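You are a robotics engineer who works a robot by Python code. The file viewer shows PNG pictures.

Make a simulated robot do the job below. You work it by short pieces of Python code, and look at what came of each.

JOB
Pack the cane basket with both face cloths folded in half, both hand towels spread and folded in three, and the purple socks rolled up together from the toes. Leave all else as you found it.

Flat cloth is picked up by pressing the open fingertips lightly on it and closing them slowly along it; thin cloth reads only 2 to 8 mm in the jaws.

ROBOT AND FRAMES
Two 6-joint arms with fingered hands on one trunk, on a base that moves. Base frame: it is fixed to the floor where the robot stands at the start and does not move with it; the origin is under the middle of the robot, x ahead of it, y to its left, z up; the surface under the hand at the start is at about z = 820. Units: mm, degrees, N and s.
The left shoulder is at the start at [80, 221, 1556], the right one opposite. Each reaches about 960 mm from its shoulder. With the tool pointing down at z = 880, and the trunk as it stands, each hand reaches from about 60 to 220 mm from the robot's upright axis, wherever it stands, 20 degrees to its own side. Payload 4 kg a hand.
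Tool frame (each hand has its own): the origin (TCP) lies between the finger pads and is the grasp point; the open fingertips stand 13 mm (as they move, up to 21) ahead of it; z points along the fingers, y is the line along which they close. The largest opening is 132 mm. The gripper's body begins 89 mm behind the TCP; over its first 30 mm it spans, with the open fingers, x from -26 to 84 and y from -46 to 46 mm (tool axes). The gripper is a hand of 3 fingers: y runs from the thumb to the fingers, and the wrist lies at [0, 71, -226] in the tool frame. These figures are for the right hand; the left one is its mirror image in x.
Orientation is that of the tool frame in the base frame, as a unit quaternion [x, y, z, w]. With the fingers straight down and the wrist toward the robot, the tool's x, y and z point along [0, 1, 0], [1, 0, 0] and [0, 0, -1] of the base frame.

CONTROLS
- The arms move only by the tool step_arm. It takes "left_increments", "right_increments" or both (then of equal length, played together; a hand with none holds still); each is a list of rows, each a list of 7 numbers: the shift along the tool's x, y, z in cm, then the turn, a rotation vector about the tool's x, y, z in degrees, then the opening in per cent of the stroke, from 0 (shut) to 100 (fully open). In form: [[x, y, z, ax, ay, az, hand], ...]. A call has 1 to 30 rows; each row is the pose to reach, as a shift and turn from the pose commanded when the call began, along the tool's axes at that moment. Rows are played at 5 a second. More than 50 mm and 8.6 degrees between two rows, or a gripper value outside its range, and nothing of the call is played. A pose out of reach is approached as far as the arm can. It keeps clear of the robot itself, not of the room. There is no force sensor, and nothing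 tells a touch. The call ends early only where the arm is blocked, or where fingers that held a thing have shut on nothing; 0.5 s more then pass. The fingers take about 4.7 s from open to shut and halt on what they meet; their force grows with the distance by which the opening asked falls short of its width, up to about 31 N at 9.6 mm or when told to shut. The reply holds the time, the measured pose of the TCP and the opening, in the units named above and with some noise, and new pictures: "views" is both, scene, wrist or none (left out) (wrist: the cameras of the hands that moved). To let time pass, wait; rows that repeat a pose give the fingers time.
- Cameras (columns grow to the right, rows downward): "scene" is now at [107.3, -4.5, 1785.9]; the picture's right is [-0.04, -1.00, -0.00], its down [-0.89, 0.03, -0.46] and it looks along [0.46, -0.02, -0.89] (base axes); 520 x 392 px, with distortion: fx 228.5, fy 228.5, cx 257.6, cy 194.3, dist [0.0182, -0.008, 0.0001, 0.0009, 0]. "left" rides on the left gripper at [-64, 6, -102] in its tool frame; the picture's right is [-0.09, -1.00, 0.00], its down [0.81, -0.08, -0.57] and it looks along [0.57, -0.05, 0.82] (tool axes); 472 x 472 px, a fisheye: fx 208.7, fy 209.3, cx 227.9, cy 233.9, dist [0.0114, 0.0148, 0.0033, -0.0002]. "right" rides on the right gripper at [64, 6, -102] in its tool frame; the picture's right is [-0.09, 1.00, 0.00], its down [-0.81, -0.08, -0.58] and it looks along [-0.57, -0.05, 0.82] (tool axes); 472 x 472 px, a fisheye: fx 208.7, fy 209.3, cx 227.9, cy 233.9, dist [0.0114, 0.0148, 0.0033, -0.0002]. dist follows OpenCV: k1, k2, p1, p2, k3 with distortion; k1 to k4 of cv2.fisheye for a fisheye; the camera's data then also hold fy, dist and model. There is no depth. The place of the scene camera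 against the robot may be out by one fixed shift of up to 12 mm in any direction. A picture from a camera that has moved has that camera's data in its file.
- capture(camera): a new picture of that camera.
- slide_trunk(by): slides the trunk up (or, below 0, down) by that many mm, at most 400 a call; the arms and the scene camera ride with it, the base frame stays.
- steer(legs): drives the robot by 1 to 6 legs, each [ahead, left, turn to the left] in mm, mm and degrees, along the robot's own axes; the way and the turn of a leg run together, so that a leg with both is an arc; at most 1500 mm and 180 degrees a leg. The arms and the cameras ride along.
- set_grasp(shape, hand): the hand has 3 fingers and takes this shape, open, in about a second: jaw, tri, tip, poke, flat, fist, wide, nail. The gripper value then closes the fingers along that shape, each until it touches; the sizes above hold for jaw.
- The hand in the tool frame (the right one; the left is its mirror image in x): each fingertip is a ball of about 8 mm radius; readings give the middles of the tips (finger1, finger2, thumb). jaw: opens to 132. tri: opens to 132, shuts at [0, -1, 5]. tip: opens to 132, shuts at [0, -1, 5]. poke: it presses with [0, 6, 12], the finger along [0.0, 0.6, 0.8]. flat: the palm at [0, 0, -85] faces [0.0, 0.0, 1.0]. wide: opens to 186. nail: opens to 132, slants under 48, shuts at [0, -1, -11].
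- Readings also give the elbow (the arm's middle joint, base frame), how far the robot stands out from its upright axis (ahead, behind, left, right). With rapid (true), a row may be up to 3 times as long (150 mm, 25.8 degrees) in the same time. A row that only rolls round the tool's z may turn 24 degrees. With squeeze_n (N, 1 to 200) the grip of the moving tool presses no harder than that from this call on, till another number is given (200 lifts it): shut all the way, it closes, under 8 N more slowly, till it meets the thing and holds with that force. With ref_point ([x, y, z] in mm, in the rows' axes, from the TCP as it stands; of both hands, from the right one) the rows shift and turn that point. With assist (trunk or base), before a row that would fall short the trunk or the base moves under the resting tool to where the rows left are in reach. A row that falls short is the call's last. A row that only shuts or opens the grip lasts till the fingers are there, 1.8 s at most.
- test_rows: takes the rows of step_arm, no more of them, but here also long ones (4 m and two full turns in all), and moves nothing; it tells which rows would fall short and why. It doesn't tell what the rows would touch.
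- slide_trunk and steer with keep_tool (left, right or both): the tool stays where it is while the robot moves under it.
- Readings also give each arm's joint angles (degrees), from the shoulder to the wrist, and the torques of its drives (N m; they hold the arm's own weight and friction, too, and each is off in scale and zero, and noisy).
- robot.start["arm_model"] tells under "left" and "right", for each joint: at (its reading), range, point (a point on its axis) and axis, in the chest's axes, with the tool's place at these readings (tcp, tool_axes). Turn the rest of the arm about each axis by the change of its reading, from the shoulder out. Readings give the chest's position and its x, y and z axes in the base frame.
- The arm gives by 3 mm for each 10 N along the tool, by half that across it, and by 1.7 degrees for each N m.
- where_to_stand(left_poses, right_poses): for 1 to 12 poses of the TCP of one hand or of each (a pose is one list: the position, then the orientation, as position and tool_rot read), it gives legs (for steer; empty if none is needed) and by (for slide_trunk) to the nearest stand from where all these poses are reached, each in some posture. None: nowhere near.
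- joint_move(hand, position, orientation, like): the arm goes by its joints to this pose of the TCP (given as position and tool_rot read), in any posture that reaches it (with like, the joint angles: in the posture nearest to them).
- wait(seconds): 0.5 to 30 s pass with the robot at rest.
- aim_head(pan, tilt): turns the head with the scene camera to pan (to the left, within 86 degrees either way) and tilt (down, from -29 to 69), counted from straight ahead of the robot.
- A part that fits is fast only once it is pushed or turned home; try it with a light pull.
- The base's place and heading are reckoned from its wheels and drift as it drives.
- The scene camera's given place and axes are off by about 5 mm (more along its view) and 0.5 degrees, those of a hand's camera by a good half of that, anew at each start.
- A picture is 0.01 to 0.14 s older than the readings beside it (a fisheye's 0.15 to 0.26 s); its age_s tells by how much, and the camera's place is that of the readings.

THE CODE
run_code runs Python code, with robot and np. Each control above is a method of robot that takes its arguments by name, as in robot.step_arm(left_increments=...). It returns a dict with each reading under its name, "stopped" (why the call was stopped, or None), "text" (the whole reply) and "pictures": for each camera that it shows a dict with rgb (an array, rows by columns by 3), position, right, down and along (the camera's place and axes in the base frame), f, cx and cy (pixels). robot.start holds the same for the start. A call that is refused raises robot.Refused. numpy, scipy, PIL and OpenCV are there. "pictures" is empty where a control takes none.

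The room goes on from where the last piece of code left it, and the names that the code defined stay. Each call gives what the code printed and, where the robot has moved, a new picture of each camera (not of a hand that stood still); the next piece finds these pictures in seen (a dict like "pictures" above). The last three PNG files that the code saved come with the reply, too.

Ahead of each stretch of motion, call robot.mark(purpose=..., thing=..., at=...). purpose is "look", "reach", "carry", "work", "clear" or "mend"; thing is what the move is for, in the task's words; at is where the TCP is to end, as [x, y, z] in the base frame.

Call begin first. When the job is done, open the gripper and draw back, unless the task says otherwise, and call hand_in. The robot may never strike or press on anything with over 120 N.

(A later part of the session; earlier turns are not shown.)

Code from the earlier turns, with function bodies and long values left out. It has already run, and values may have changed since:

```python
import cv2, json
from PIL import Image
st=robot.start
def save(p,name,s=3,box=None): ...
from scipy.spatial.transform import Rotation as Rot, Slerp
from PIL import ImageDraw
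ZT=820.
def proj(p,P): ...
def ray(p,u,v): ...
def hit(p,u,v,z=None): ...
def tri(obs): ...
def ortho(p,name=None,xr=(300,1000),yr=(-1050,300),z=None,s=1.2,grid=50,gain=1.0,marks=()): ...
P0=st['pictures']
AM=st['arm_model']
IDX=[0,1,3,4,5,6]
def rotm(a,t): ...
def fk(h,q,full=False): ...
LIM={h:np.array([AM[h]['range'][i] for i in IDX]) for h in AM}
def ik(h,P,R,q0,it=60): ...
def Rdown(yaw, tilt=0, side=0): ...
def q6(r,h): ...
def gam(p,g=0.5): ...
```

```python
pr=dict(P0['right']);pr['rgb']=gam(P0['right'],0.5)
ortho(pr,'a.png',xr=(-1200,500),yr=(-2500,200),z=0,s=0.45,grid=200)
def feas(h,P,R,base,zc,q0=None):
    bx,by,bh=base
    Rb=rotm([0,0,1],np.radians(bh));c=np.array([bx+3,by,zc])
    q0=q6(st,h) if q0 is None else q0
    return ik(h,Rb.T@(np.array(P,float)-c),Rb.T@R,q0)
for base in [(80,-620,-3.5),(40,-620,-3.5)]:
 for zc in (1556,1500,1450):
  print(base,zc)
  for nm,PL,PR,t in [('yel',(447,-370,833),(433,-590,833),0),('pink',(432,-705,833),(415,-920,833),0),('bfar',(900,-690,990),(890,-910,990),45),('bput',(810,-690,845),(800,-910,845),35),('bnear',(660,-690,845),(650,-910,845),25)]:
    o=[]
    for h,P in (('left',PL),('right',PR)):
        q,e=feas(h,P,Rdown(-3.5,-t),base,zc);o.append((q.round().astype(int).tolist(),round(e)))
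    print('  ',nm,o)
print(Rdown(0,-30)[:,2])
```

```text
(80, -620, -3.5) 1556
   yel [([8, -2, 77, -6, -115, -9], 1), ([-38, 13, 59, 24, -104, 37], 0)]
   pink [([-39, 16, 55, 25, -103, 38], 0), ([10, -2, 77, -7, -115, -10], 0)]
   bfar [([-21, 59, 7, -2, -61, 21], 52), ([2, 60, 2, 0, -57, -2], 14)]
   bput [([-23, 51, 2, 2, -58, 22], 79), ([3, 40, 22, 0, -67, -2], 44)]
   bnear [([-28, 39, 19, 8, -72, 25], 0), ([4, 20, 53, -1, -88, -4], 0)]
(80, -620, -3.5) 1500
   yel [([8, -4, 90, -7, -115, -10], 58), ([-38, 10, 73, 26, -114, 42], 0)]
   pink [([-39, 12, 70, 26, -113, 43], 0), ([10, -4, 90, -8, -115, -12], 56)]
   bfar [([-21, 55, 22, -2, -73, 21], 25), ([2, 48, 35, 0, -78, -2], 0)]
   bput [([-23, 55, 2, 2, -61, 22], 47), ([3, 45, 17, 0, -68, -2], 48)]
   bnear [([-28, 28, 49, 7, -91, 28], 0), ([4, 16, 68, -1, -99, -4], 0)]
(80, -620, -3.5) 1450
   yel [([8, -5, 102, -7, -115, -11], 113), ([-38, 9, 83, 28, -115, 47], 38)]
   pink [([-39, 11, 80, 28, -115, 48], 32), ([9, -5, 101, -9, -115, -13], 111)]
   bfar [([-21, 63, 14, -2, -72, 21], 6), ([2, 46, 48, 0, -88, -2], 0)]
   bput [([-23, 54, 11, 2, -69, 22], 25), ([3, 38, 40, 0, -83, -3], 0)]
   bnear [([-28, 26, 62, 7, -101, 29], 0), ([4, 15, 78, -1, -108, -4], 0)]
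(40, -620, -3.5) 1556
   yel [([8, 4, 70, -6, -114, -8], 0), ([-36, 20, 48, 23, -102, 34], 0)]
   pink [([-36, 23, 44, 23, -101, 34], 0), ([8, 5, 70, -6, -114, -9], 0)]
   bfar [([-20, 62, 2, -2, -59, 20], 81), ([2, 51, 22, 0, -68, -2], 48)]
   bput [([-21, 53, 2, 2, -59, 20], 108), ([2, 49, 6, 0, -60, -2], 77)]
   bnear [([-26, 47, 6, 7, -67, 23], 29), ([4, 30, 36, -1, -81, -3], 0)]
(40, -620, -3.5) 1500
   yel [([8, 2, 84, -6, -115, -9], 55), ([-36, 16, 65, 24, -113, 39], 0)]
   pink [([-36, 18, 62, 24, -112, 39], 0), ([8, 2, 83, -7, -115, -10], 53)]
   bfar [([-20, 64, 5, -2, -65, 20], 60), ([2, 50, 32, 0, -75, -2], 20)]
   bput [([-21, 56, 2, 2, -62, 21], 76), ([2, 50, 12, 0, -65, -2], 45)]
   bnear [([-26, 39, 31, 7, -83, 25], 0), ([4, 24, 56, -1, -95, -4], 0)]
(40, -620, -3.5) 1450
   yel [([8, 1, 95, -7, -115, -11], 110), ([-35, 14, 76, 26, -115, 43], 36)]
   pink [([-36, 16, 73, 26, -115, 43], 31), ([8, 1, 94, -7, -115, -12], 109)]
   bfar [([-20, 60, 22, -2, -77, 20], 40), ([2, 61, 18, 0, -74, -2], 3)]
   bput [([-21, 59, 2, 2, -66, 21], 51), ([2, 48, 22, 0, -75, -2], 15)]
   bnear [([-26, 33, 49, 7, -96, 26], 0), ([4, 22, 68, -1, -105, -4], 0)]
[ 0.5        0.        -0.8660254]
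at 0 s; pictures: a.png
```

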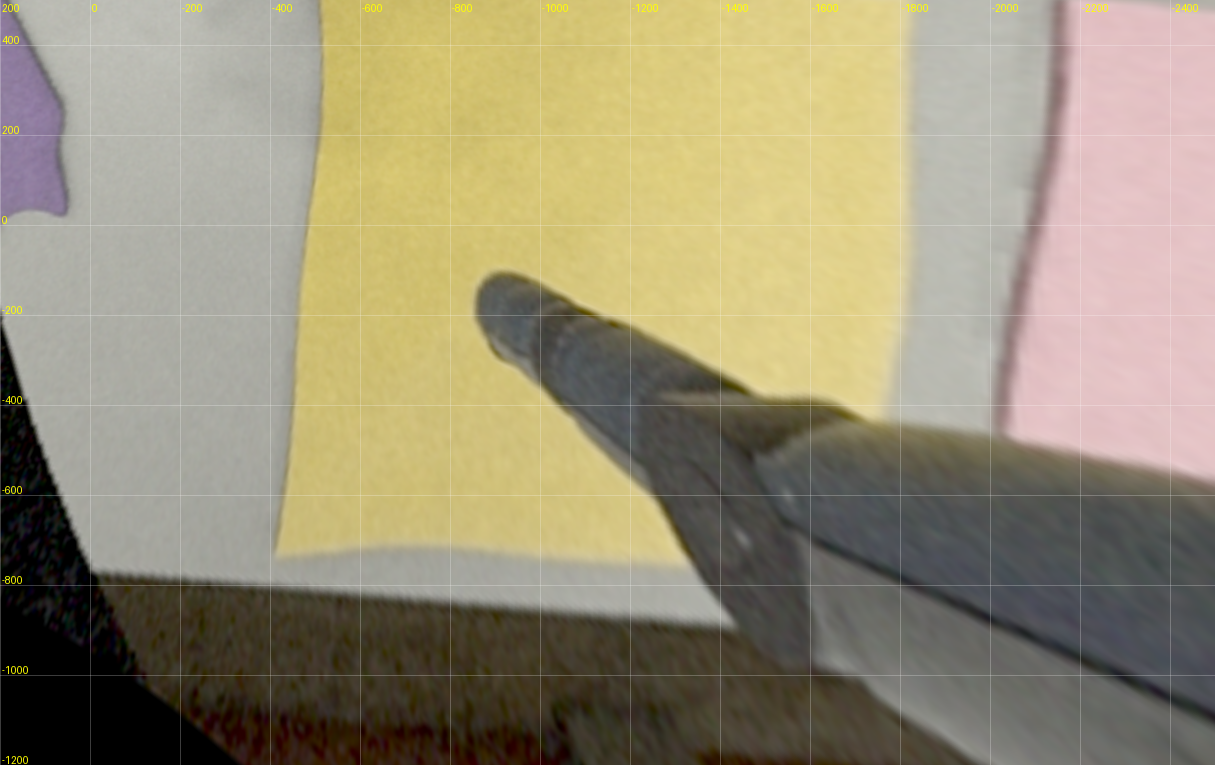

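```python
from scipy.interpolate import PchipInterpolator
HANDS=('left','right')
LAST=dict(st)
def meas(r,h): return np.array(r[h+'_position'],float),Rot.from_quat(r[h+'_tool_rot']).as_matrix()
CMD={h:[*meas(st,h),132.] for h in HANDS}
def sync(r,hs=HANDS):
    for h in hs: CMD[h][0],CMD[h][1]=meas(r,h)
def ypr(R):
    y=R[:,1];return round(np.degrees(np.arctan2(y[1],y[0])),1),R[:,2].round(2).tolist()
def show(r,hs=HANDS,tips=False):
    print('t',r['time_s'],'stopped',r['stopped'],'base',r['robot x, y, heading'],'chest z',r['chest position'][2])
    for h in hs:
        P,R=meas(r,h);print(' ',h,P.round(1),'d',(P-CMD[h][0]).round(1),ypr(R),'w',r[h+'_width'],'q',np.round(q6(r,h)).astype(int).tolist(),(r[h+'_fingertips'] if tips else ''))
def plan(ways,v=35.,w=7.,ease=True,nmin=1):
    """ways: {hand:[(P,R,width),...]} same length, None = keep; a smooth path from the commanded pose"""
    hs=list(ways);K=len(ways[hs[0]]);pts={}
    for h in hs:
        L=[tuple(CMD[h])]
        for wp in ways[h]:
            wp=tuple(wp)+(None,)*(3-len(wp))
            L.append(tuple(L[-1][i] if wp[i] is None else (np.array(wp[i],float) if i<2 else float(wp[i])) for i in range(3)))
        pts[h]=L
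    vs=np.broadcast_to(v,(K,))
    dur=[]
    for k in range(K):
        d=0.3
        for h in hs:
            a,b=pts[h][k],pts[h][k+1]
            d=max(d,np.linalg.norm(b[0]-a[0])/vs[k],np.degrees(Rot.from_matrix(a[1].T@b[1]).magnitude())/w,abs(b[2]-a[2])/5.6)
        dur.append(d)
    T=np.r_[0,np.cumsum(dur)];n=max(nmin,int(np.ceil(T[-1]+(1.5 if ease else 0))))
    while True:
        sp=np.ones(n)
        if ease and n>=4: sp[[0,-1]]=0.45;sp[[1,-2]]=0.8
        ts=np.cumsum(sp)/sp.sum()*T[-1];ts[-1]=T[-1];out={};ok=True
        for h in hs:
            L=pts[h];f=PchipInterpolator(T,np.array([l[0] for l in L]));sl=Slerp(T,Rot.from_matrix([l[1] for l in L]))
            out[h]=[(f(t),sl(t).as_matrix(),float(np.interp(t,T,[l[2] for l in L]))) for t in ts]
            prev=L[0]
            for o in out[h]:
                if np.linalg.norm(o[0]-prev[0])>48 or np.degrees(Rot.from_matrix(prev[1].T@o[1]).magnitude())>8.3: ok=False
                prev=o
        if ok: return out
        n+=1
def rows_of(h,seq):
    P0_,R0_,_=CMD[h]
    return [[*(R0_.T@(P-P0_)/10),*Rot.from_matrix(R0_.T@R).as_rotvec(degrees=True),float(np.clip(wd/132*100,0,100))] for P,R,wd in seq]
def check(tr,r=None,dz=0,verbose=True):
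    r=LAST if r is None else r
    c=np.array(r['chest position'])+[0,0,dz];A=np.array(r['chest axes']).T;good=True
    for h,seq in tr.items():
        q=q6(r,h);Q=[];E=[]
        for P,R,wd in seq:
            q,e=ik(h,A.T@(P-c),A.T@R,q);Q.append(q);E.append(e)
        Q=np.array(Q);E=np.array(E);good&=E.max()<1.5
        if verbose: print(h,'rows',len(seq),'maxerr %.0f at %d'%(E.max(),E.argmax()),'qmin',Q.min(0).round().astype(int).tolist(),'qmax',Q.max(0).round().astype(int).tolist(),'maxdq',np.abs(np.diff(np.r_[[q6(r,h)],Q],axis=0)).max().round())
    return good
def play(tr,views='none',**kw):
    global LAST
    n=len(next(iter(tr.values())));k=int(np.ceil(n/30));edges=np.linspace(0,n,k+1).round().astype(int)
    for a,b in zip(edges[:-1],edges[1:]):
        args={h+'_increments':[[float(x) for x in row] for row in rows_of(h,s[a:b])] for h,s in tr.items()}
        if views!='none' and b==n: args['views']=views
        r=robot.step_arm(**args,**kw);LAST=r
        for h,s in tr.items(): CMD[h]=list(s[b-1])
        if r['stopped'] or 'short' in r['text']:
            print('!!',r['text'][:700]);show(r);sync(r,list(tr));raise RuntimeError('stopped')
    return r
def go(ways,v=35.,w=7.,views='none',ease=True,force=False,**kw):
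    tr=plan(ways,v,w,ease)
    if not check(tr,verbose=False) and not force:
        check(tr);raise RuntimeError('out of reach')
    return play(tr,views,**kw)
def drive(legs,**kw):
    global LAST
    r=robot.steer(legs=legs,**kw);LAST=r;sync(r);return r
def trunk(by,**kw):
    global LAST
    r=robot.slide_trunk(by=by,**kw);LAST=r;sync(r);return r
def cap(c): return robot.capture(camera=c)['pictures'][c]
for base,z1,z2 in [((40,-605,-4),1556,1440),((60,-605,-4),1580,1430)]:
  print(base)
  for nm,PL,PR,t,zc in [('yel',(447,-368,833),(433,-590,833),0,z1),('yelup',(480,-368,980),(466,-590,980),25,z1),('pink',(432,-705,833),(415,-920,833),0,z1),('bfar',(915,-555,990),(900,-775,990),50,z2),('bput',(790,-548,845),(775,-768,845),40,z2)]:
    o=[]
    for h,P in (('left',PL),('right',PR)):
        q,e=feas(h,P,Rdown(-4,-t),base,zc);o.append((q.round().astype(int).tolist(),round(e)))
    print('  ',nm,o)
```

```text
(40, -605, -4)
   yel [([6, 4, 71, -5, -115, -7], 0), ([-34, 19, 50, 22, -103, 33], 0)]
   yelup [([8, -10, 112, -2, -115, -9], 10), ([-40, 4, 97, 11, -112, 43], 0)]
   pink [([-37, 25, 41, 23, -99, 34], 0), ([10, 6, 68, -7, -114, -11], 0)]
   bfar [([-10, 59, 21, -2, -71, 10], 0), ([-9, 59, 21, -2, -70, 10], 0)]
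   bput [([-11, 37, 42, 0, -79, 11], 0), ([-11, 37, 42, 0, -79, 11], 0)]
(60, -605, -4)
   yel [([7, 2, 68, -5, -110, -7], 0), ([-36, 18, 47, 22, -99, 32], 0)]
   yelup [([8, -13, 111, -2, -112, -9], 0), ([-42, 2, 96, 11, -109, 44], 0)]
   pink [([-39, 25, 36, 24, -94, 33], 0), ([11, 4, 66, -7, -110, -11], 0)]
   bfar [([-10, 50, 42, -2, -82, 10], 0), ([-10, 50, 42, -2, -82, 10], 0)]
   bput [([-12, 32, 53, 0, -85, 12], 0), ([-11, 31, 53, 0, -85, 11], 0)]
at 0 s; pictures: none, as the robot has not moved
```

```python
robot.mark(purpose='reach',thing='yellow face cloth',at=[610,-625,966])
r=trunk(30);show(r)
r=drive([[22,-605,-4]]);show(r);print(r['text'])
```

```text
t 1.2 stopped None base [2.3, 0.1, -0.1] chest z 1585.9
  left [566.7  21.7 965.7] d [0. 0. 0.] (np.float64(0.0), [-0.0, 0.0, -1.0]) w 132.0 q [-20, 40, 35, 14, -112, 21] 
  right [ 572.9 -368.9  965.9] d [0. 0. 0.] (np.float64(0.0), [-0.0, 0.0, -1.0]) w 132.0 q [15, 36, 41, -10, -116, -16] 
t 5.6 stopped None base [5.3, -611.4, -3.1] chest z 1585.9
  left [ 574.5 -618.5  965.8] d [0. 0. 0.] (np.float64(-2.9), [-0.0, 0.0, -1.0]) w 132.0 q [-20, 40, 34, 14, -112, 21] 
  right [  560.9 -1008.1   965.8] d [0. 0. 0.] (np.float64(-2.9), [-0.0, 0.0, -1.0]) w 132.0 q [15, 36, 41, -10, -116, -16] 
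time_s: 5.6
left_position: [574.5, -618.5, 965.8]
left_tool_rot: [0.725, 0.689, 0.0, -0.003]
left_width: 132.0
left_shape: jaw
left_fingertips: [[-11.6, 73.9, 5.0], [11.8, 74.2, 5.0], [-0.4, -75.2, 4.3]]
left_joint angles: [-19.8, 40.0, 0.0, 34.3, 13.5, -112.0, 20.6]
left_joint torques: [1.14, 19.07, -0.92, 6.95, 0.13, -0.67, 0.02]
left_elbow: [347.0, -498.0, 1323.0]
right_position: [560.9, -1008.1, 965.8]
right_tool_rot: [0.725, 0.689, 0.001, -0.002]
right_width: 132.0
right_shape: jaw
right_fingertips: [[12.1, 73.1, 6.4], [-11.7, 74.7, 5.6], [-0.1, -74.9, 3.7]]
right_joint angles: [14.8, 36.5, 0.0, 40.7, -10.4, -115.8, -16.0]
right_joint torques: [-0.09, 17.13, 0.71, 8.28, -0.05, -0.72, -0.05]
right_elbow: [318.0, -912.0, 1307.0]
trunk travel left (down, up): [-839.0, 1.0]
robot x, y, heading: [5.3, -611.4, -3.1]
stands out: [700.0, 290.0, 310.0, 420.0]
chest position: [12.9, -613.2, 1585.9]
chest axes: [[0.9987, -0.0504, -0.0036], [0.0504, 0.9987, 0.0017], [0.0035, -0.0019, 1.0]]
head pan, tilt: [-2.2, 62.3]
at 6 s; pictures: scene, right, left
```

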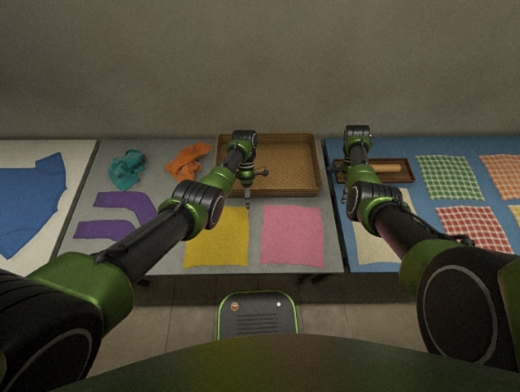

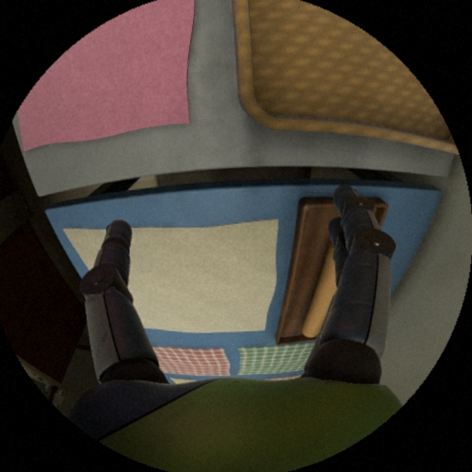

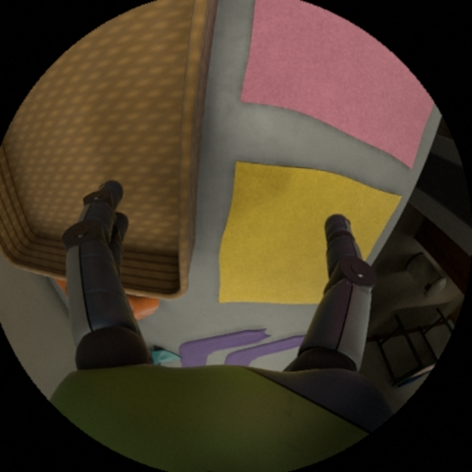

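```python
P1=dict(seen)
ortho(P1['scene'],'a.png',xr=(250,1050),yr=(-1100,250),gain=1.4)
ortho(P1['left'],'b.png',xr=(250,1000),yr=(-900,-200),s=1.5,gain=1.5)
ortho(P1['right'],'c.png',xr=(250,1000),yr=(-1200,-700),s=1.5,gain=1.5)
```

```text
at 6 s; pictures: a.png, b.png, c.png
```

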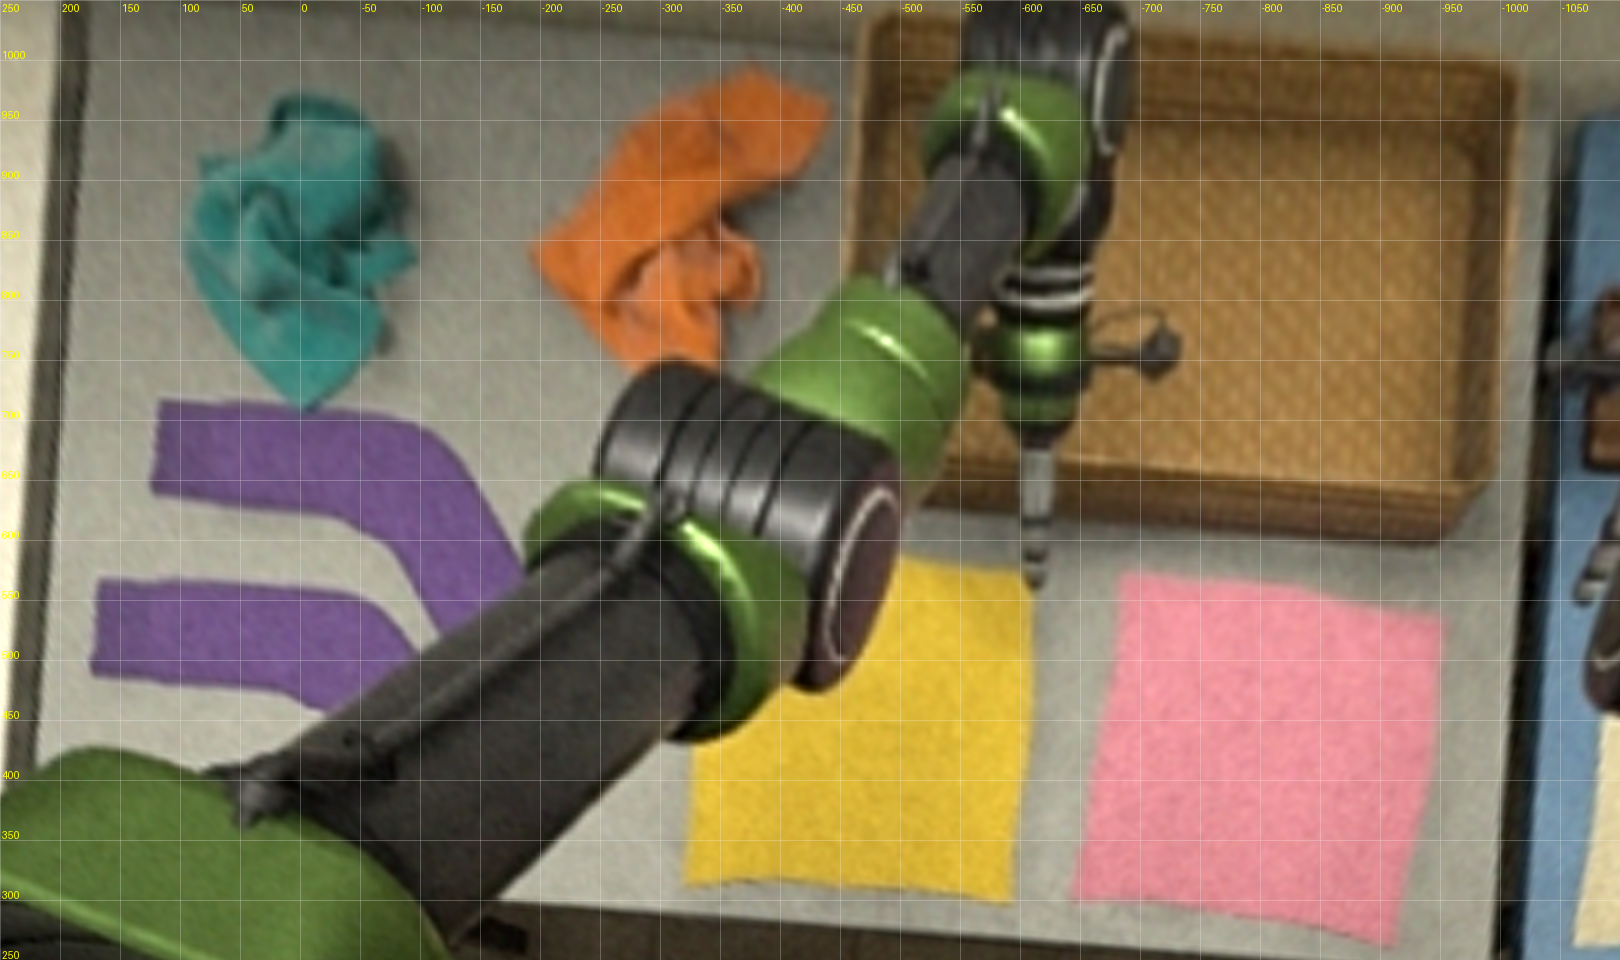

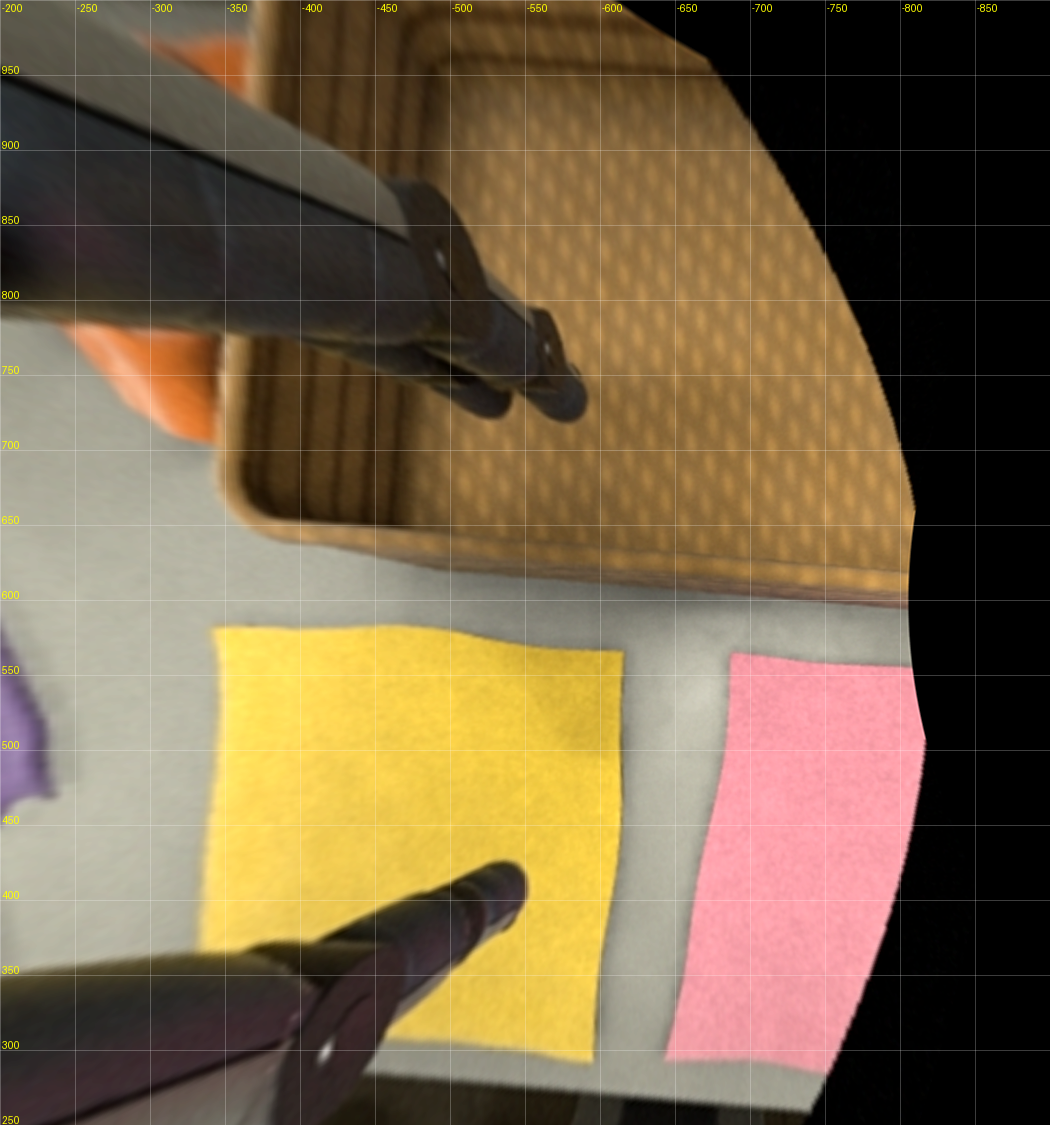

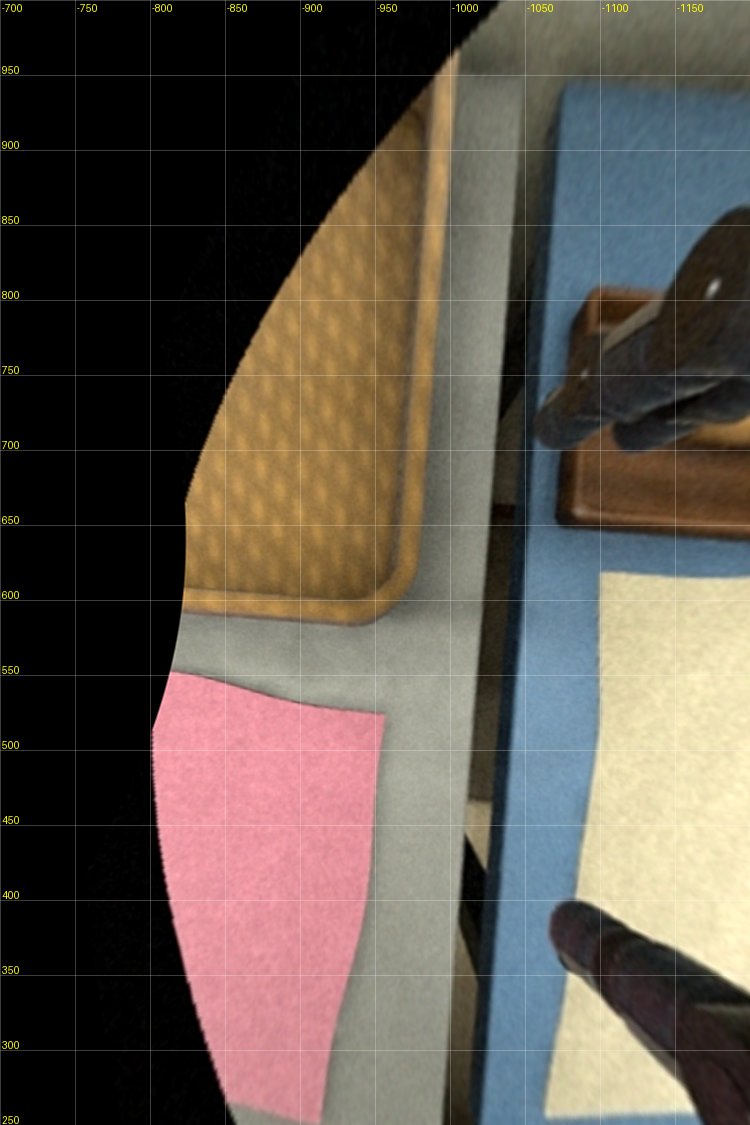

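```python
robot.mark(purpose='reach',thing='yellow face cloth',at=[442,-369,865])
r=drive([[50,0,0]]);show(r)
YL=np.array([442,-369.]);YR=np.array([430,-583.])
Rv=Rdown(-3.3)
tr=plan({'left':[([520,-470,950],Rdown(-3.3,-10),None),([*YL,868],Rdown(-3.3,-3),46)],'right':[([490,-760,945],Rdown(-3.3,-12),None),([*YR,868],Rdown(-3.3,-3),46)]})
for h in tr:
    n=len(tr[h]);tr[h]=[(P,R,max(46,132-(i+1)*6.)) for i,(P,R,w) in enumerate(tr[h])]
check(tr)
print(robot.test_rows(left_increments=[list(map(float,x)) for x in rows_of('left',tr['left'])],right_increments=[list(map(float,x)) for x in rows_of('right',tr['right'])])['text'][:600])
```

```text
t 7.6 stopped None base [58.8, -610.4, -2.7] chest z 1585.9
  left [ 622.9 -619.8  966.8] d [0. 0. 0.] (np.float64(-2.9), [-0.0, 0.0, -1.0]) w 132.0 q [-20, 40, 34, 14, -112, 21] 
  right [  609.5 -1009.5   967.3] d [0. 0. 0.] (np.float64(-2.9), [0.0, 0.0, -1.0]) w 132.0 q [15, 36, 41, -10, -116, -16] 
left rows 25 maxerr 43 at 5 qmin [-19, -3, 39, -5, -115, -8] qmax [7, 37, 89, 13, -114, 20] maxdq 11.0
right rows 25 maxerr 50 at 3 qmin [-37, 2, 46, -9, -115, -15] qmax [13, 33, 88, 22, -103, 38] maxdq 11.0
left hand would fall short: row 2, 3, 4, 5, 6, 7, 8, 9, 10, 11, 12, 13, 14, 15, 16, 17, 18, 19, 20, 21, 22, 23, 24, 25 (row 2: joint 5 at its end (1 is at the shoulder); short by 17.0 mm and 1.0 degrees; another posture of the arm reaches the last pose; with assist the robot looks for a place from which the rows are in reach)
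right hand would fall short: row 1, 2, 3, 4, 5, 6, 7, 8, 9, 10, 11, 12, 13, 14, 15, 16, 17, 18, 19, 20, 21, 22, 23, 24, 25 (row 1: joint 5 at its end (1 is at the shoulder); short by 17.0 mm and 1.0 degrees; another posture of the arm reaches the last pose; with assist th
at 8 s; pictures: scene, right, left
```

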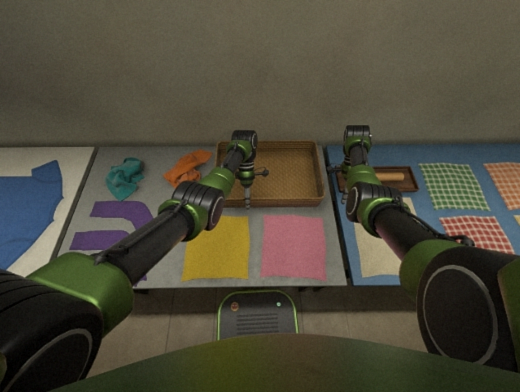

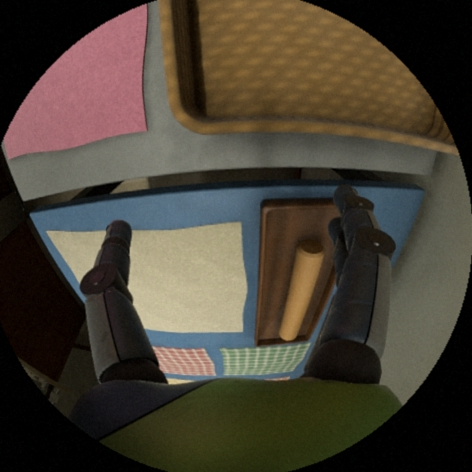

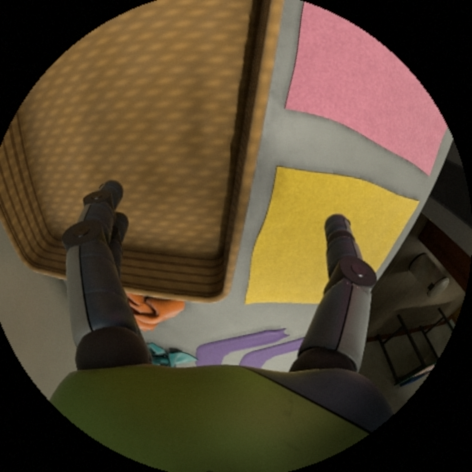

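```python
def ikw(h,P,R,r=None,dz=0,q0=None):
    r=LAST if r is None else r
    c=np.array(r['chest position'])+[0,0,dz];A=np.array(r['chest axes']).T
    return ik(h,A.T@(np.array(P,float)-c),A.T@R,q6(r,h) if q0 is None else q0)
def mintilt(h,P,yaw=-3.3,lim=-112,dz=0):
    for t in range(0,70,2):
        q,e=ikw(h,P,Rdown(yaw,-t),dz=dz)
        if e<1 and q[4]>=lim: return t
for h,y in (('left',-369),('right',-583),('left',-700),('right',-915)):
    print(h,y)
    for x in (420,440,480,520,560,600):
        print('  ',x,[mintilt(h,[x,y,z]) for z in (838,850,870,900,940,980,1050)])
ortho(seen['left'],'b.png',xr=(250,1000),yr=(-900,-200),s=1.5,gain=1.5)
P2=dict(seen)
```

```text
left -369
   420 [0, 2, 6, 12, 18, 24, 34]
   440 [0, 2, 6, 12, 20, 24, 34]
   480 [0, 0, 6, 12, 20, 26, 36]
   520 [0, 0, 2, 12, 20, 26, 36]
   560 [0, 0, 0, 8, 18, 26, 36]
   600 [6, 4, 0, 0, 16, 24, 36]
right -583
   420 [0, 0, 0, 0, 10, 20, 34]
   440 [0, 0, 0, 0, 10, 20, 34]
   480 [0, 0, 0, 0, 10, 20, 34]
   520 [8, 6, 0, 0, 6, 18, 34]
   560 [18, 14, 10, 2, 0, 14, 32]
   600 [28, 24, 18, 12, 4, 0, 30]
left -700
   420 [0, 0, 0, 0, 8, 18, 34]
   440 [0, 0, 0, 0, 8, 18, 34]
   480 [4, 0, 0, 0, 8, 18, 34]
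   520 [10, 8, 4, 0, 0, 18, 32]
   560 [20, 16, 12, 6, 0, 14, 32]
   600 [30, 26, 20, 14, 6, 0, 28]
right -915
   420 [0, 2, 6, 12, 20, 24, 34]
   440 [0, 0, 6, 12, 20, 26, 36]
   480 [0, 0, 4, 12, 20, 26, 36]
   520 [0, 0, 0, 10, 18, 26, 36]
   560 [4, 2, 0, 2, 18, 24, 36]
   600 [12, 10, 6, 0, 12, 24, 36]
at 8 s; pictures: b.png
```

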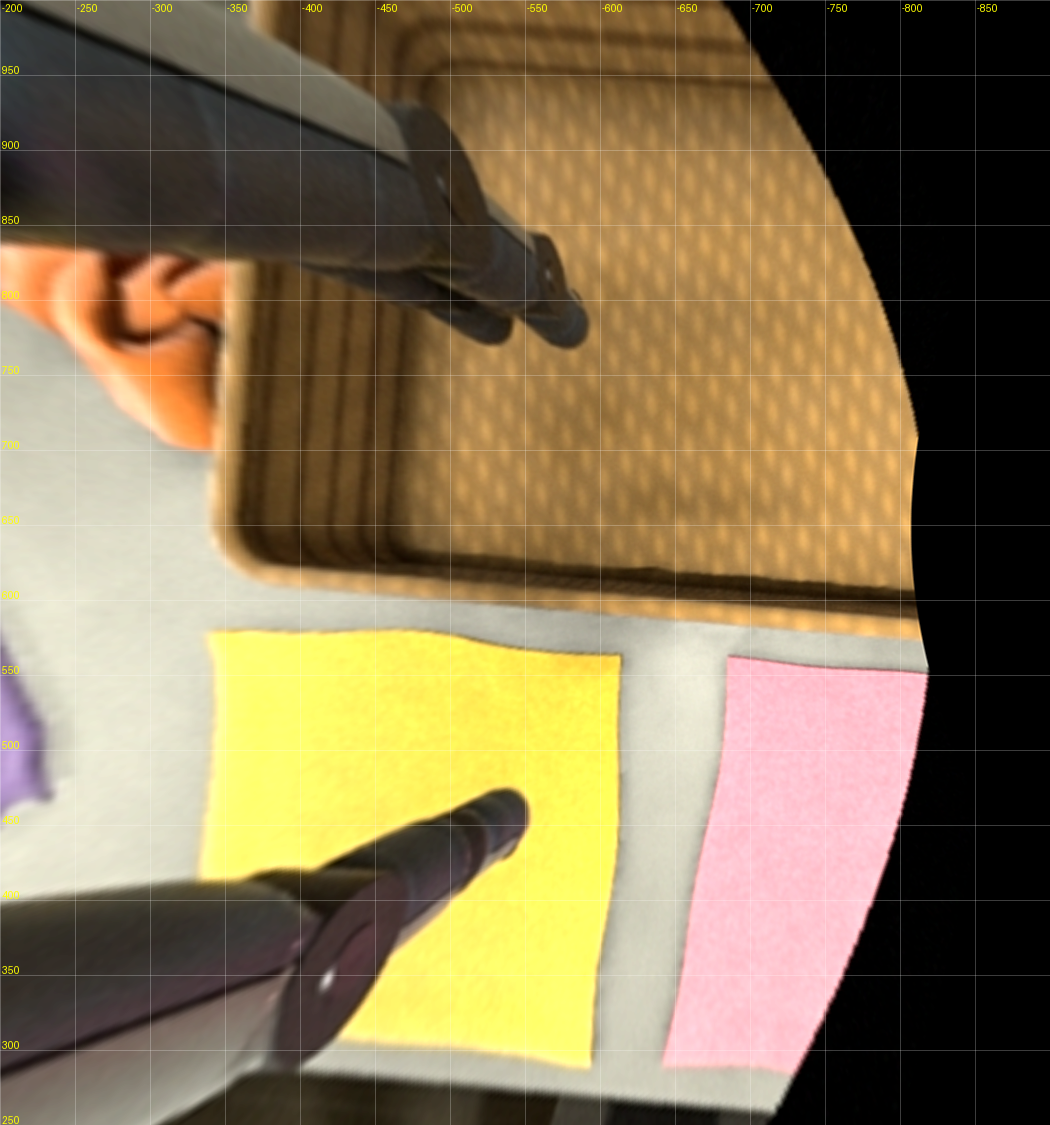

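```python
YL=np.array([440,-368.]);YR=np.array([427,-582.])
tr=plan({'left':[([560,-560,960],Rdown(-3.3,-22),None),([470,-410,905],Rdown(-3.3,-15),None),([*YL,862],Rdown(-3.3,-5),46)],
         'right':[([545,-920,955],Rdown(-3.3,-23),None),([450,-650,900],Rdown(-3.3,-12),None),([*YR,862],Rdown(-3.3,-5),46)]},v=40)
for h in tr: tr[h]=[(P,R,max(46,132-(i+1)*6.)) for i,(P,R,w) in enumerate(tr[h])]
def test(tr,n=30):
    return robot.test_rows(**{h+'_increments':[list(map(float,x)) for x in rows_of(h,s[:n])] for h,s in tr.items()})['text'][:500]
ok=check(tr);print(test(tr))
if ok:
    r=play(tr);show(r,tips=True)
```

```text
left rows 29 maxerr 4 at 1 qmin [-20, -6, 45, -5, -115, -8] qmax [7, 34, 93, 13, -109, 22] maxdq 16.0
right rows 29 maxerr 14 at 1 qmin [-39, -2, 50, -9, -115, -16] qmax [14, 31, 91, 22, -101, 38] maxdq 15.0
left hand would fall short: row 2 (row 2: joint 5 at its end (1 is at the shoulder); short by 15.0 mm and 3.0 degrees; another posture of the arm reaches the last pose; with assist the robot looks for a place from which the rows are in reach)
right hand would fall short: row 1, 2, 3, 4, 5, 6, 7, 8, 9, 10, 11, 12, 13, 14, 15, 16, 17, 18, 19, 20, 21, 22, 23, 24 (row 1: joint 5 at its end (1 is at the shoulder); short by 13.0 mm and 3.0 degrees; another posture of the arm reaches the last pose; wit
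at 8 s; pictures: scene
```

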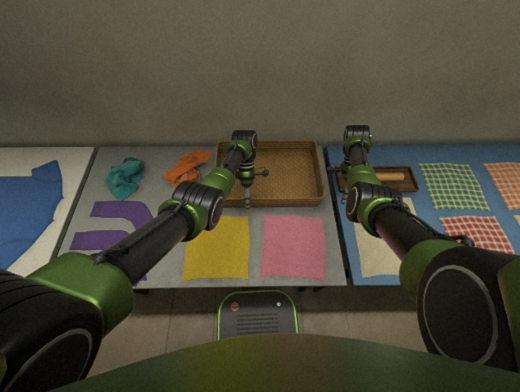

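```python
def fit_tilt(h,seq,yaw=-3.3,lim=-113.5,dz=0,t0=None,step=6,q0=None):
    ts=np.arange(0,64,1.0);n=len(seq)
    want=[np.degrees(np.arctan2(np.hypot(R[0,2],R[1,2]),-R[2,2])) for P,R,w in seq]
    C=np.zeros((n,len(ts)))
    for i,(P,R,w) in enumerate(seq):
        q=q0
        for j,t in enumerate(ts):
            if abs(t-want[i])>25: C[i,j]=1e7;continue
            q,e=ikw(h,P,Rdown(yaw,-t),dz=dz,q0=q)
            C[i,j]=(t-want[i])**2*(0.05 if i<n-1 else 50)+(e*300 if e>1 else 0)+max(0,lim-q[4])*100
    if t0 is None: R=CMD[h][1];t0=np.degrees(np.arctan2(np.hypot(R[0,2],R[1,2]),-R[2,2]))
    Dm=(ts[:,None]-ts[None])**2;Dm=np.where(Dm>step**2,1e8,Dm)
    V=C[0]+np.where(abs(ts-t0)>step,1e8,(ts-t0)**2);B=[]
    for i in range(1,n):
        M=V[None,:]+Dm;B.append(M.argmin(1));V=M.min(1)+C[i]
    j=V.argmin();js=[j]
    for b in B[::-1]: j=b[j];js.append(j)
    tt=ts[js[::-1]];print(h,'tilts',tt.astype(int).tolist())
    return [(P,Rdown(yaw,-t),w) for (P,R,w),t in zip(seq,tt)]
tr=plan({'left':[([585,-590,950],Rdown(-3.3,-14),None),([520,-500,935],Rdown(-3.3,-20),None),([465,-405,900],Rdown(-3.3,-15),None),([*YL,862],Rdown(-3.3,-5),46)],
         'right':[([575,-1005,920],Rdown(-3.3,-8),None),([490,-880,900],Rdown(-3.3,-14),None),([445,-670,890],Rdown(-3.3,-10),None),([*YR,862],Rdown(-3.3,-5),46)]},v=40)
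for h in tr: tr[h]=fit_tilt(h,[(P,R,max(46,132-(i+1)*6.)) for i,(P,R,w) in enumerate(tr[h])])
ok=check(tr);print(test(tr))
for h in tr: print(h,[((P+R@[0,w/2+9,18]).round().astype(int).tolist()) for P,R,w in tr[h][:10]])
```

```text
left tilts [4, 8, 11, 13, 15, 16, 16, 16, 16, 16, 16, 15, 15, 14, 13, 13, 12, 11, 11, 10, 10, 9, 8, 8, 7, 6, 6, 5, 5]
right tilts [2, 4, 6, 7, 8, 9, 10, 10, 10, 10, 10, 10, 10, 9, 9, 9, 9, 8, 8, 8, 7, 7, 7, 6, 6, 6, 5, 5, 5]
left rows 29 maxerr 0 at 0 qmin [-20, -7, 45, -5, -113, -8] qmax [7, 34, 92, 12, -109, 21] maxdq 12.0
right rows 29 maxerr 0 at 0 qmin [-39, 0, 41, -10, -113, -16] qmax [16, 35, 82, 22, -101, 38] maxdq 9.0
every row is in reach
left fingertips at the last pose, as now bent (base frame): [[513.0, -383.0, 864.0], [514.0, -359.0, 864.0], [365.0, -363.0, 852.0]]
right fingertips at the last pose, as now bent (base frame): [[501.0, -573.0, 864.0], [500.0, -597.0, 864.0], [352.0, -577.0, 852.0]]
left [[687, -619, 950], [671, -607, 947], [650, -591, 944], [630, -570, 942], [609, -545, 940], [590, -520, 937], [574, -499, 932], [558, -478, 925], [543, -456, 917], [529, -437, 909]]
right [[675, -1013, 939], [660, -1012, 920], [639, -1008, 908], [614, -989, 901], [586, -954, 897], [561, -913, 893], [544, -875, 891], [529, -834, 888], [516, -788, 886], [504, -742, 884]]
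at 8 s; pictures: scene
```

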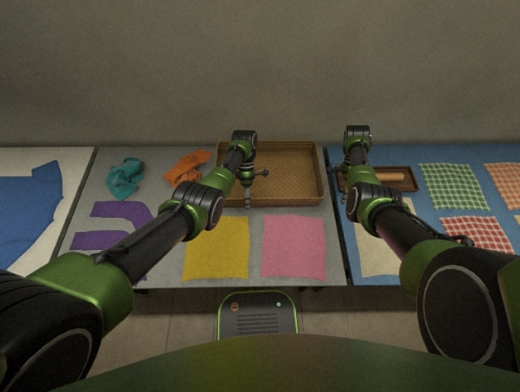

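```python
tr=plan({'left':[([585,-595,952],Rdown(-3.3,-14),None),([510,-520,938],Rdown(-3.3,-20),None),([460,-410,900],Rdown(-3.3,-15),None),([*YL,862],Rdown(-3.3,-5),None)],
         'right':[([565,-1014,918],Rdown(-3.3,-8),None),([470,-965,900],Rdown(-3.3,-14),None),([440,-690,888],Rdown(-3.3,-10),None),([*YR,862],Rdown(-3.3,-5),None)]},v=38)
for h in tr: tr[h]=fit_tilt(h,[(P,R,max(46,132-(i+1)*6.)) for i,(P,R,w) in enumerate(tr[h])])
ok=check(tr);tx=test(tr);print(tx)
F={h:np.array([(P+R@[0,w/2+17,18]) for P,R,w in tr[h]]) for h in tr}
for h in tr: print(h,F[h][:10].round().astype(int).tolist())
clear=all(not(f[0]>565 and -990<f[1]<-440 and f[2]<925) for h in F for f in F[h])
print(clear)
if ok and clear and 'every row' in tx:
    r=play(tr);show(r,tips=True)
```

```text
left tilts [4, 8, 11, 14, 16, 16, 16, 16, 15, 14, 13, 12, 11, 10, 9, 7, 5]
right tilts [2, 4, 6, 7, 8, 9, 10, 10, 10, 10, 10, 10, 9, 8, 7, 6, 5]
left rows 17 maxerr 0 at 0 qmin [-21, -5, 45, -5, -113, -8] qmax [7, 34, 92, 12, -111, 22] maxdq 12.0
right rows 17 maxerr 0 at 3 qmin [-38, -2, 41, -10, -113, -19] qmax [18, 35, 85, 22, -101, 38] maxdq 11.0
every row is in reach
left fingertips at the last pose, as now bent (base frame): [[513.0, -383.0, 864.0], [514.0, -359.0, 864.0], [365.0, -363.0, 852.0]]
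right fingertips at the last pose, as now bent (base frame): [[501.0, -573.0, 864.0], [500.0, -597.0, 864.0], [352.0, -577.0, 852.0]]
left [[697, -621, 951], [680, -612, 950], [657, -596, 947], [626, -571, 946], [594, -542, 943], [574, -519, 937], [562, -501, 932], [551, -485, 927], [542, -470, 921], [533, -456, 915]]
right [[682, -1016, 938], [663, -1018, 919], [635, -1018, 906], [595, -1007, 899], [555, -986, 894], [535, -963, 892], [526, -935, 890], [518, -902, 888], [511, -864, 887], [505, -823, 885]]
True
t 11.8 stopped None base [59.0, -610.4, -2.7] chest z 1585.9
  left [ 440.1 -367.1  862. ] d [0.1 0.9 0. ] (np.float64(-3.4), [0.08, -0.01, -1.0]) w 44.9 q [7, -3, 80, -5, -111, -8] [[-12.2, 31.3, 4.9], [11.2, 30.9, 4.8], [0.6, -32.8, 3.9]]
  right [ 427.7 -581.   862. ] d [ 0.7  1.  -0. ] (np.float64(-3.3), [0.09, -0.01, -1.0]) w 46.0 q [-39, 12, 62, 22, -101, 38] [[11.7, 30.0, 4.6], [-12.6, 30.4, 5.2], [-0.4, -31.6, 4.3]]
at 12 s; pictures: scene, right, left
```

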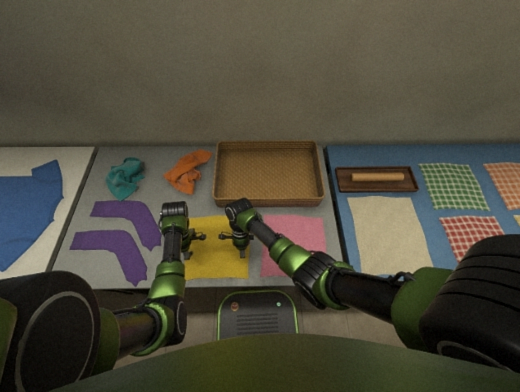

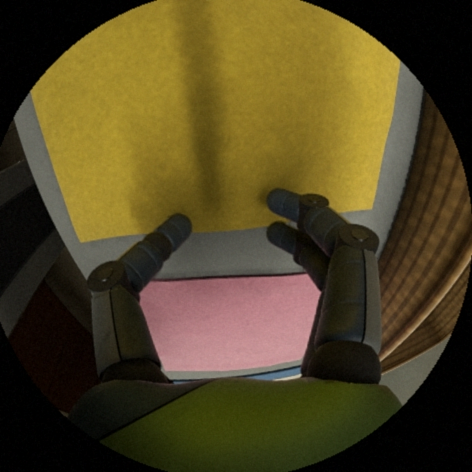

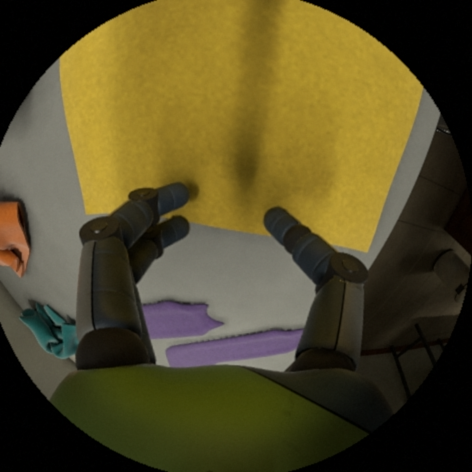

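```python
P3=dict(seen)
def mask_of(rgb,kind):
    hsv=cv2.cvtColor(np.asarray(rgb).astype(np.uint8),cv2.COLOR_RGB2HSV);H,S,V=[hsv[...,i].astype(int) for i in range(3)]
    return {'yellow':(H>18)&(H<32)&(S>150)&(V>70),'pink':((H>160)|(H<3))&(S>60)&(V>70),'orange':(H>5)&(H<17)&(S>160)&(V>60),'teal':(H>75)&(H<100)&(S>90)&(V>30),'purple':(H>122)&(H<150)&(S>70)&(V>25)}[kind]
def corner(p,uv,win=4):
    g=np.asarray(p['rgb']).astype(np.float32);g=(g[...,0]-g[...,2])
    c=cv2.cornerSubPix(g,np.array([[uv]],np.float32),(win,win),(-1,-1),(3,40,0.01))[0,0];return float(c[0]),float(c[1])
def at(p,P,win=4):
    u,v,_=proj(p,P);return corner(p,(float(u),float(v)),win)
obs={'FL':[(P2['left'],at(P2['left'],[579,-338,821])),(P3['left'],corner(P3['left'],(86,214)))],
     'NL':[(P3['left'],corner(P3['left'],(368,252)))],
     'FR':[(P2['left'],at(P2['left'],[563,-614,821])),(P3['right'],corner(P3['right'],(374,209)))],
     'NR':[(P2['left'],at(P2['left'],[289,-593,821])),(P3['right'],corner(P3['right'],(80,242)))]}
for k,o in obs.items():
    print(k,[np.round(uv,1) for p,uv in o],[hit(p,*uv).round(1) for p,uv in o])
    if len(o)>1: print('   tri',tri([(p,*uv) for p,uv in o]))
ortho(P3['left'],'a.png',xr=(250,650),yr=(-650,-250),s=2,marks=[YL,YR]);ortho(P3['right'],'b.png',xr=(250,650),yr=(-1000,-350),s=2,marks=[YL,YR]);ortho(P3['scene'],'c.png',xr=(250,1050),yr=(-1100,250),gain=1.4)
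```

```text
FL [array([244.6, 303.6]), array([ 85.6, 213.8])] [array([ 578.5, -339.8,  820. ]), array([ 586.3, -341.4,  820. ])]
   tri (array([ 579.7290427 , -345.59797961,  825.24617073]), [1.0, 1.0])
NL [array([366.8, 251.9])] [array([ 308.3, -322.1,  820. ])]
FR [array([276.8, 166. ]), array([371.4, 208.3])] [array([ 563.3, -613.5,  820. ]), array([ 571.1, -617.5,  820. ])]
   tri (array([ 565.17646593, -614.36424822,  825.41845559]), [0.9, 0.9])
NR [array([418.8, 200.8]), array([ 80.3, 242. ])] [array([ 289.4, -593.2,  820. ]), array([ 287.2, -597.4,  820. ])]
   tri (array([ 292.39204554, -594.53647396,  823.652296  ]), [1.2, 1.2])
at 12 s; pictures: a.png, b.png, c.png
```

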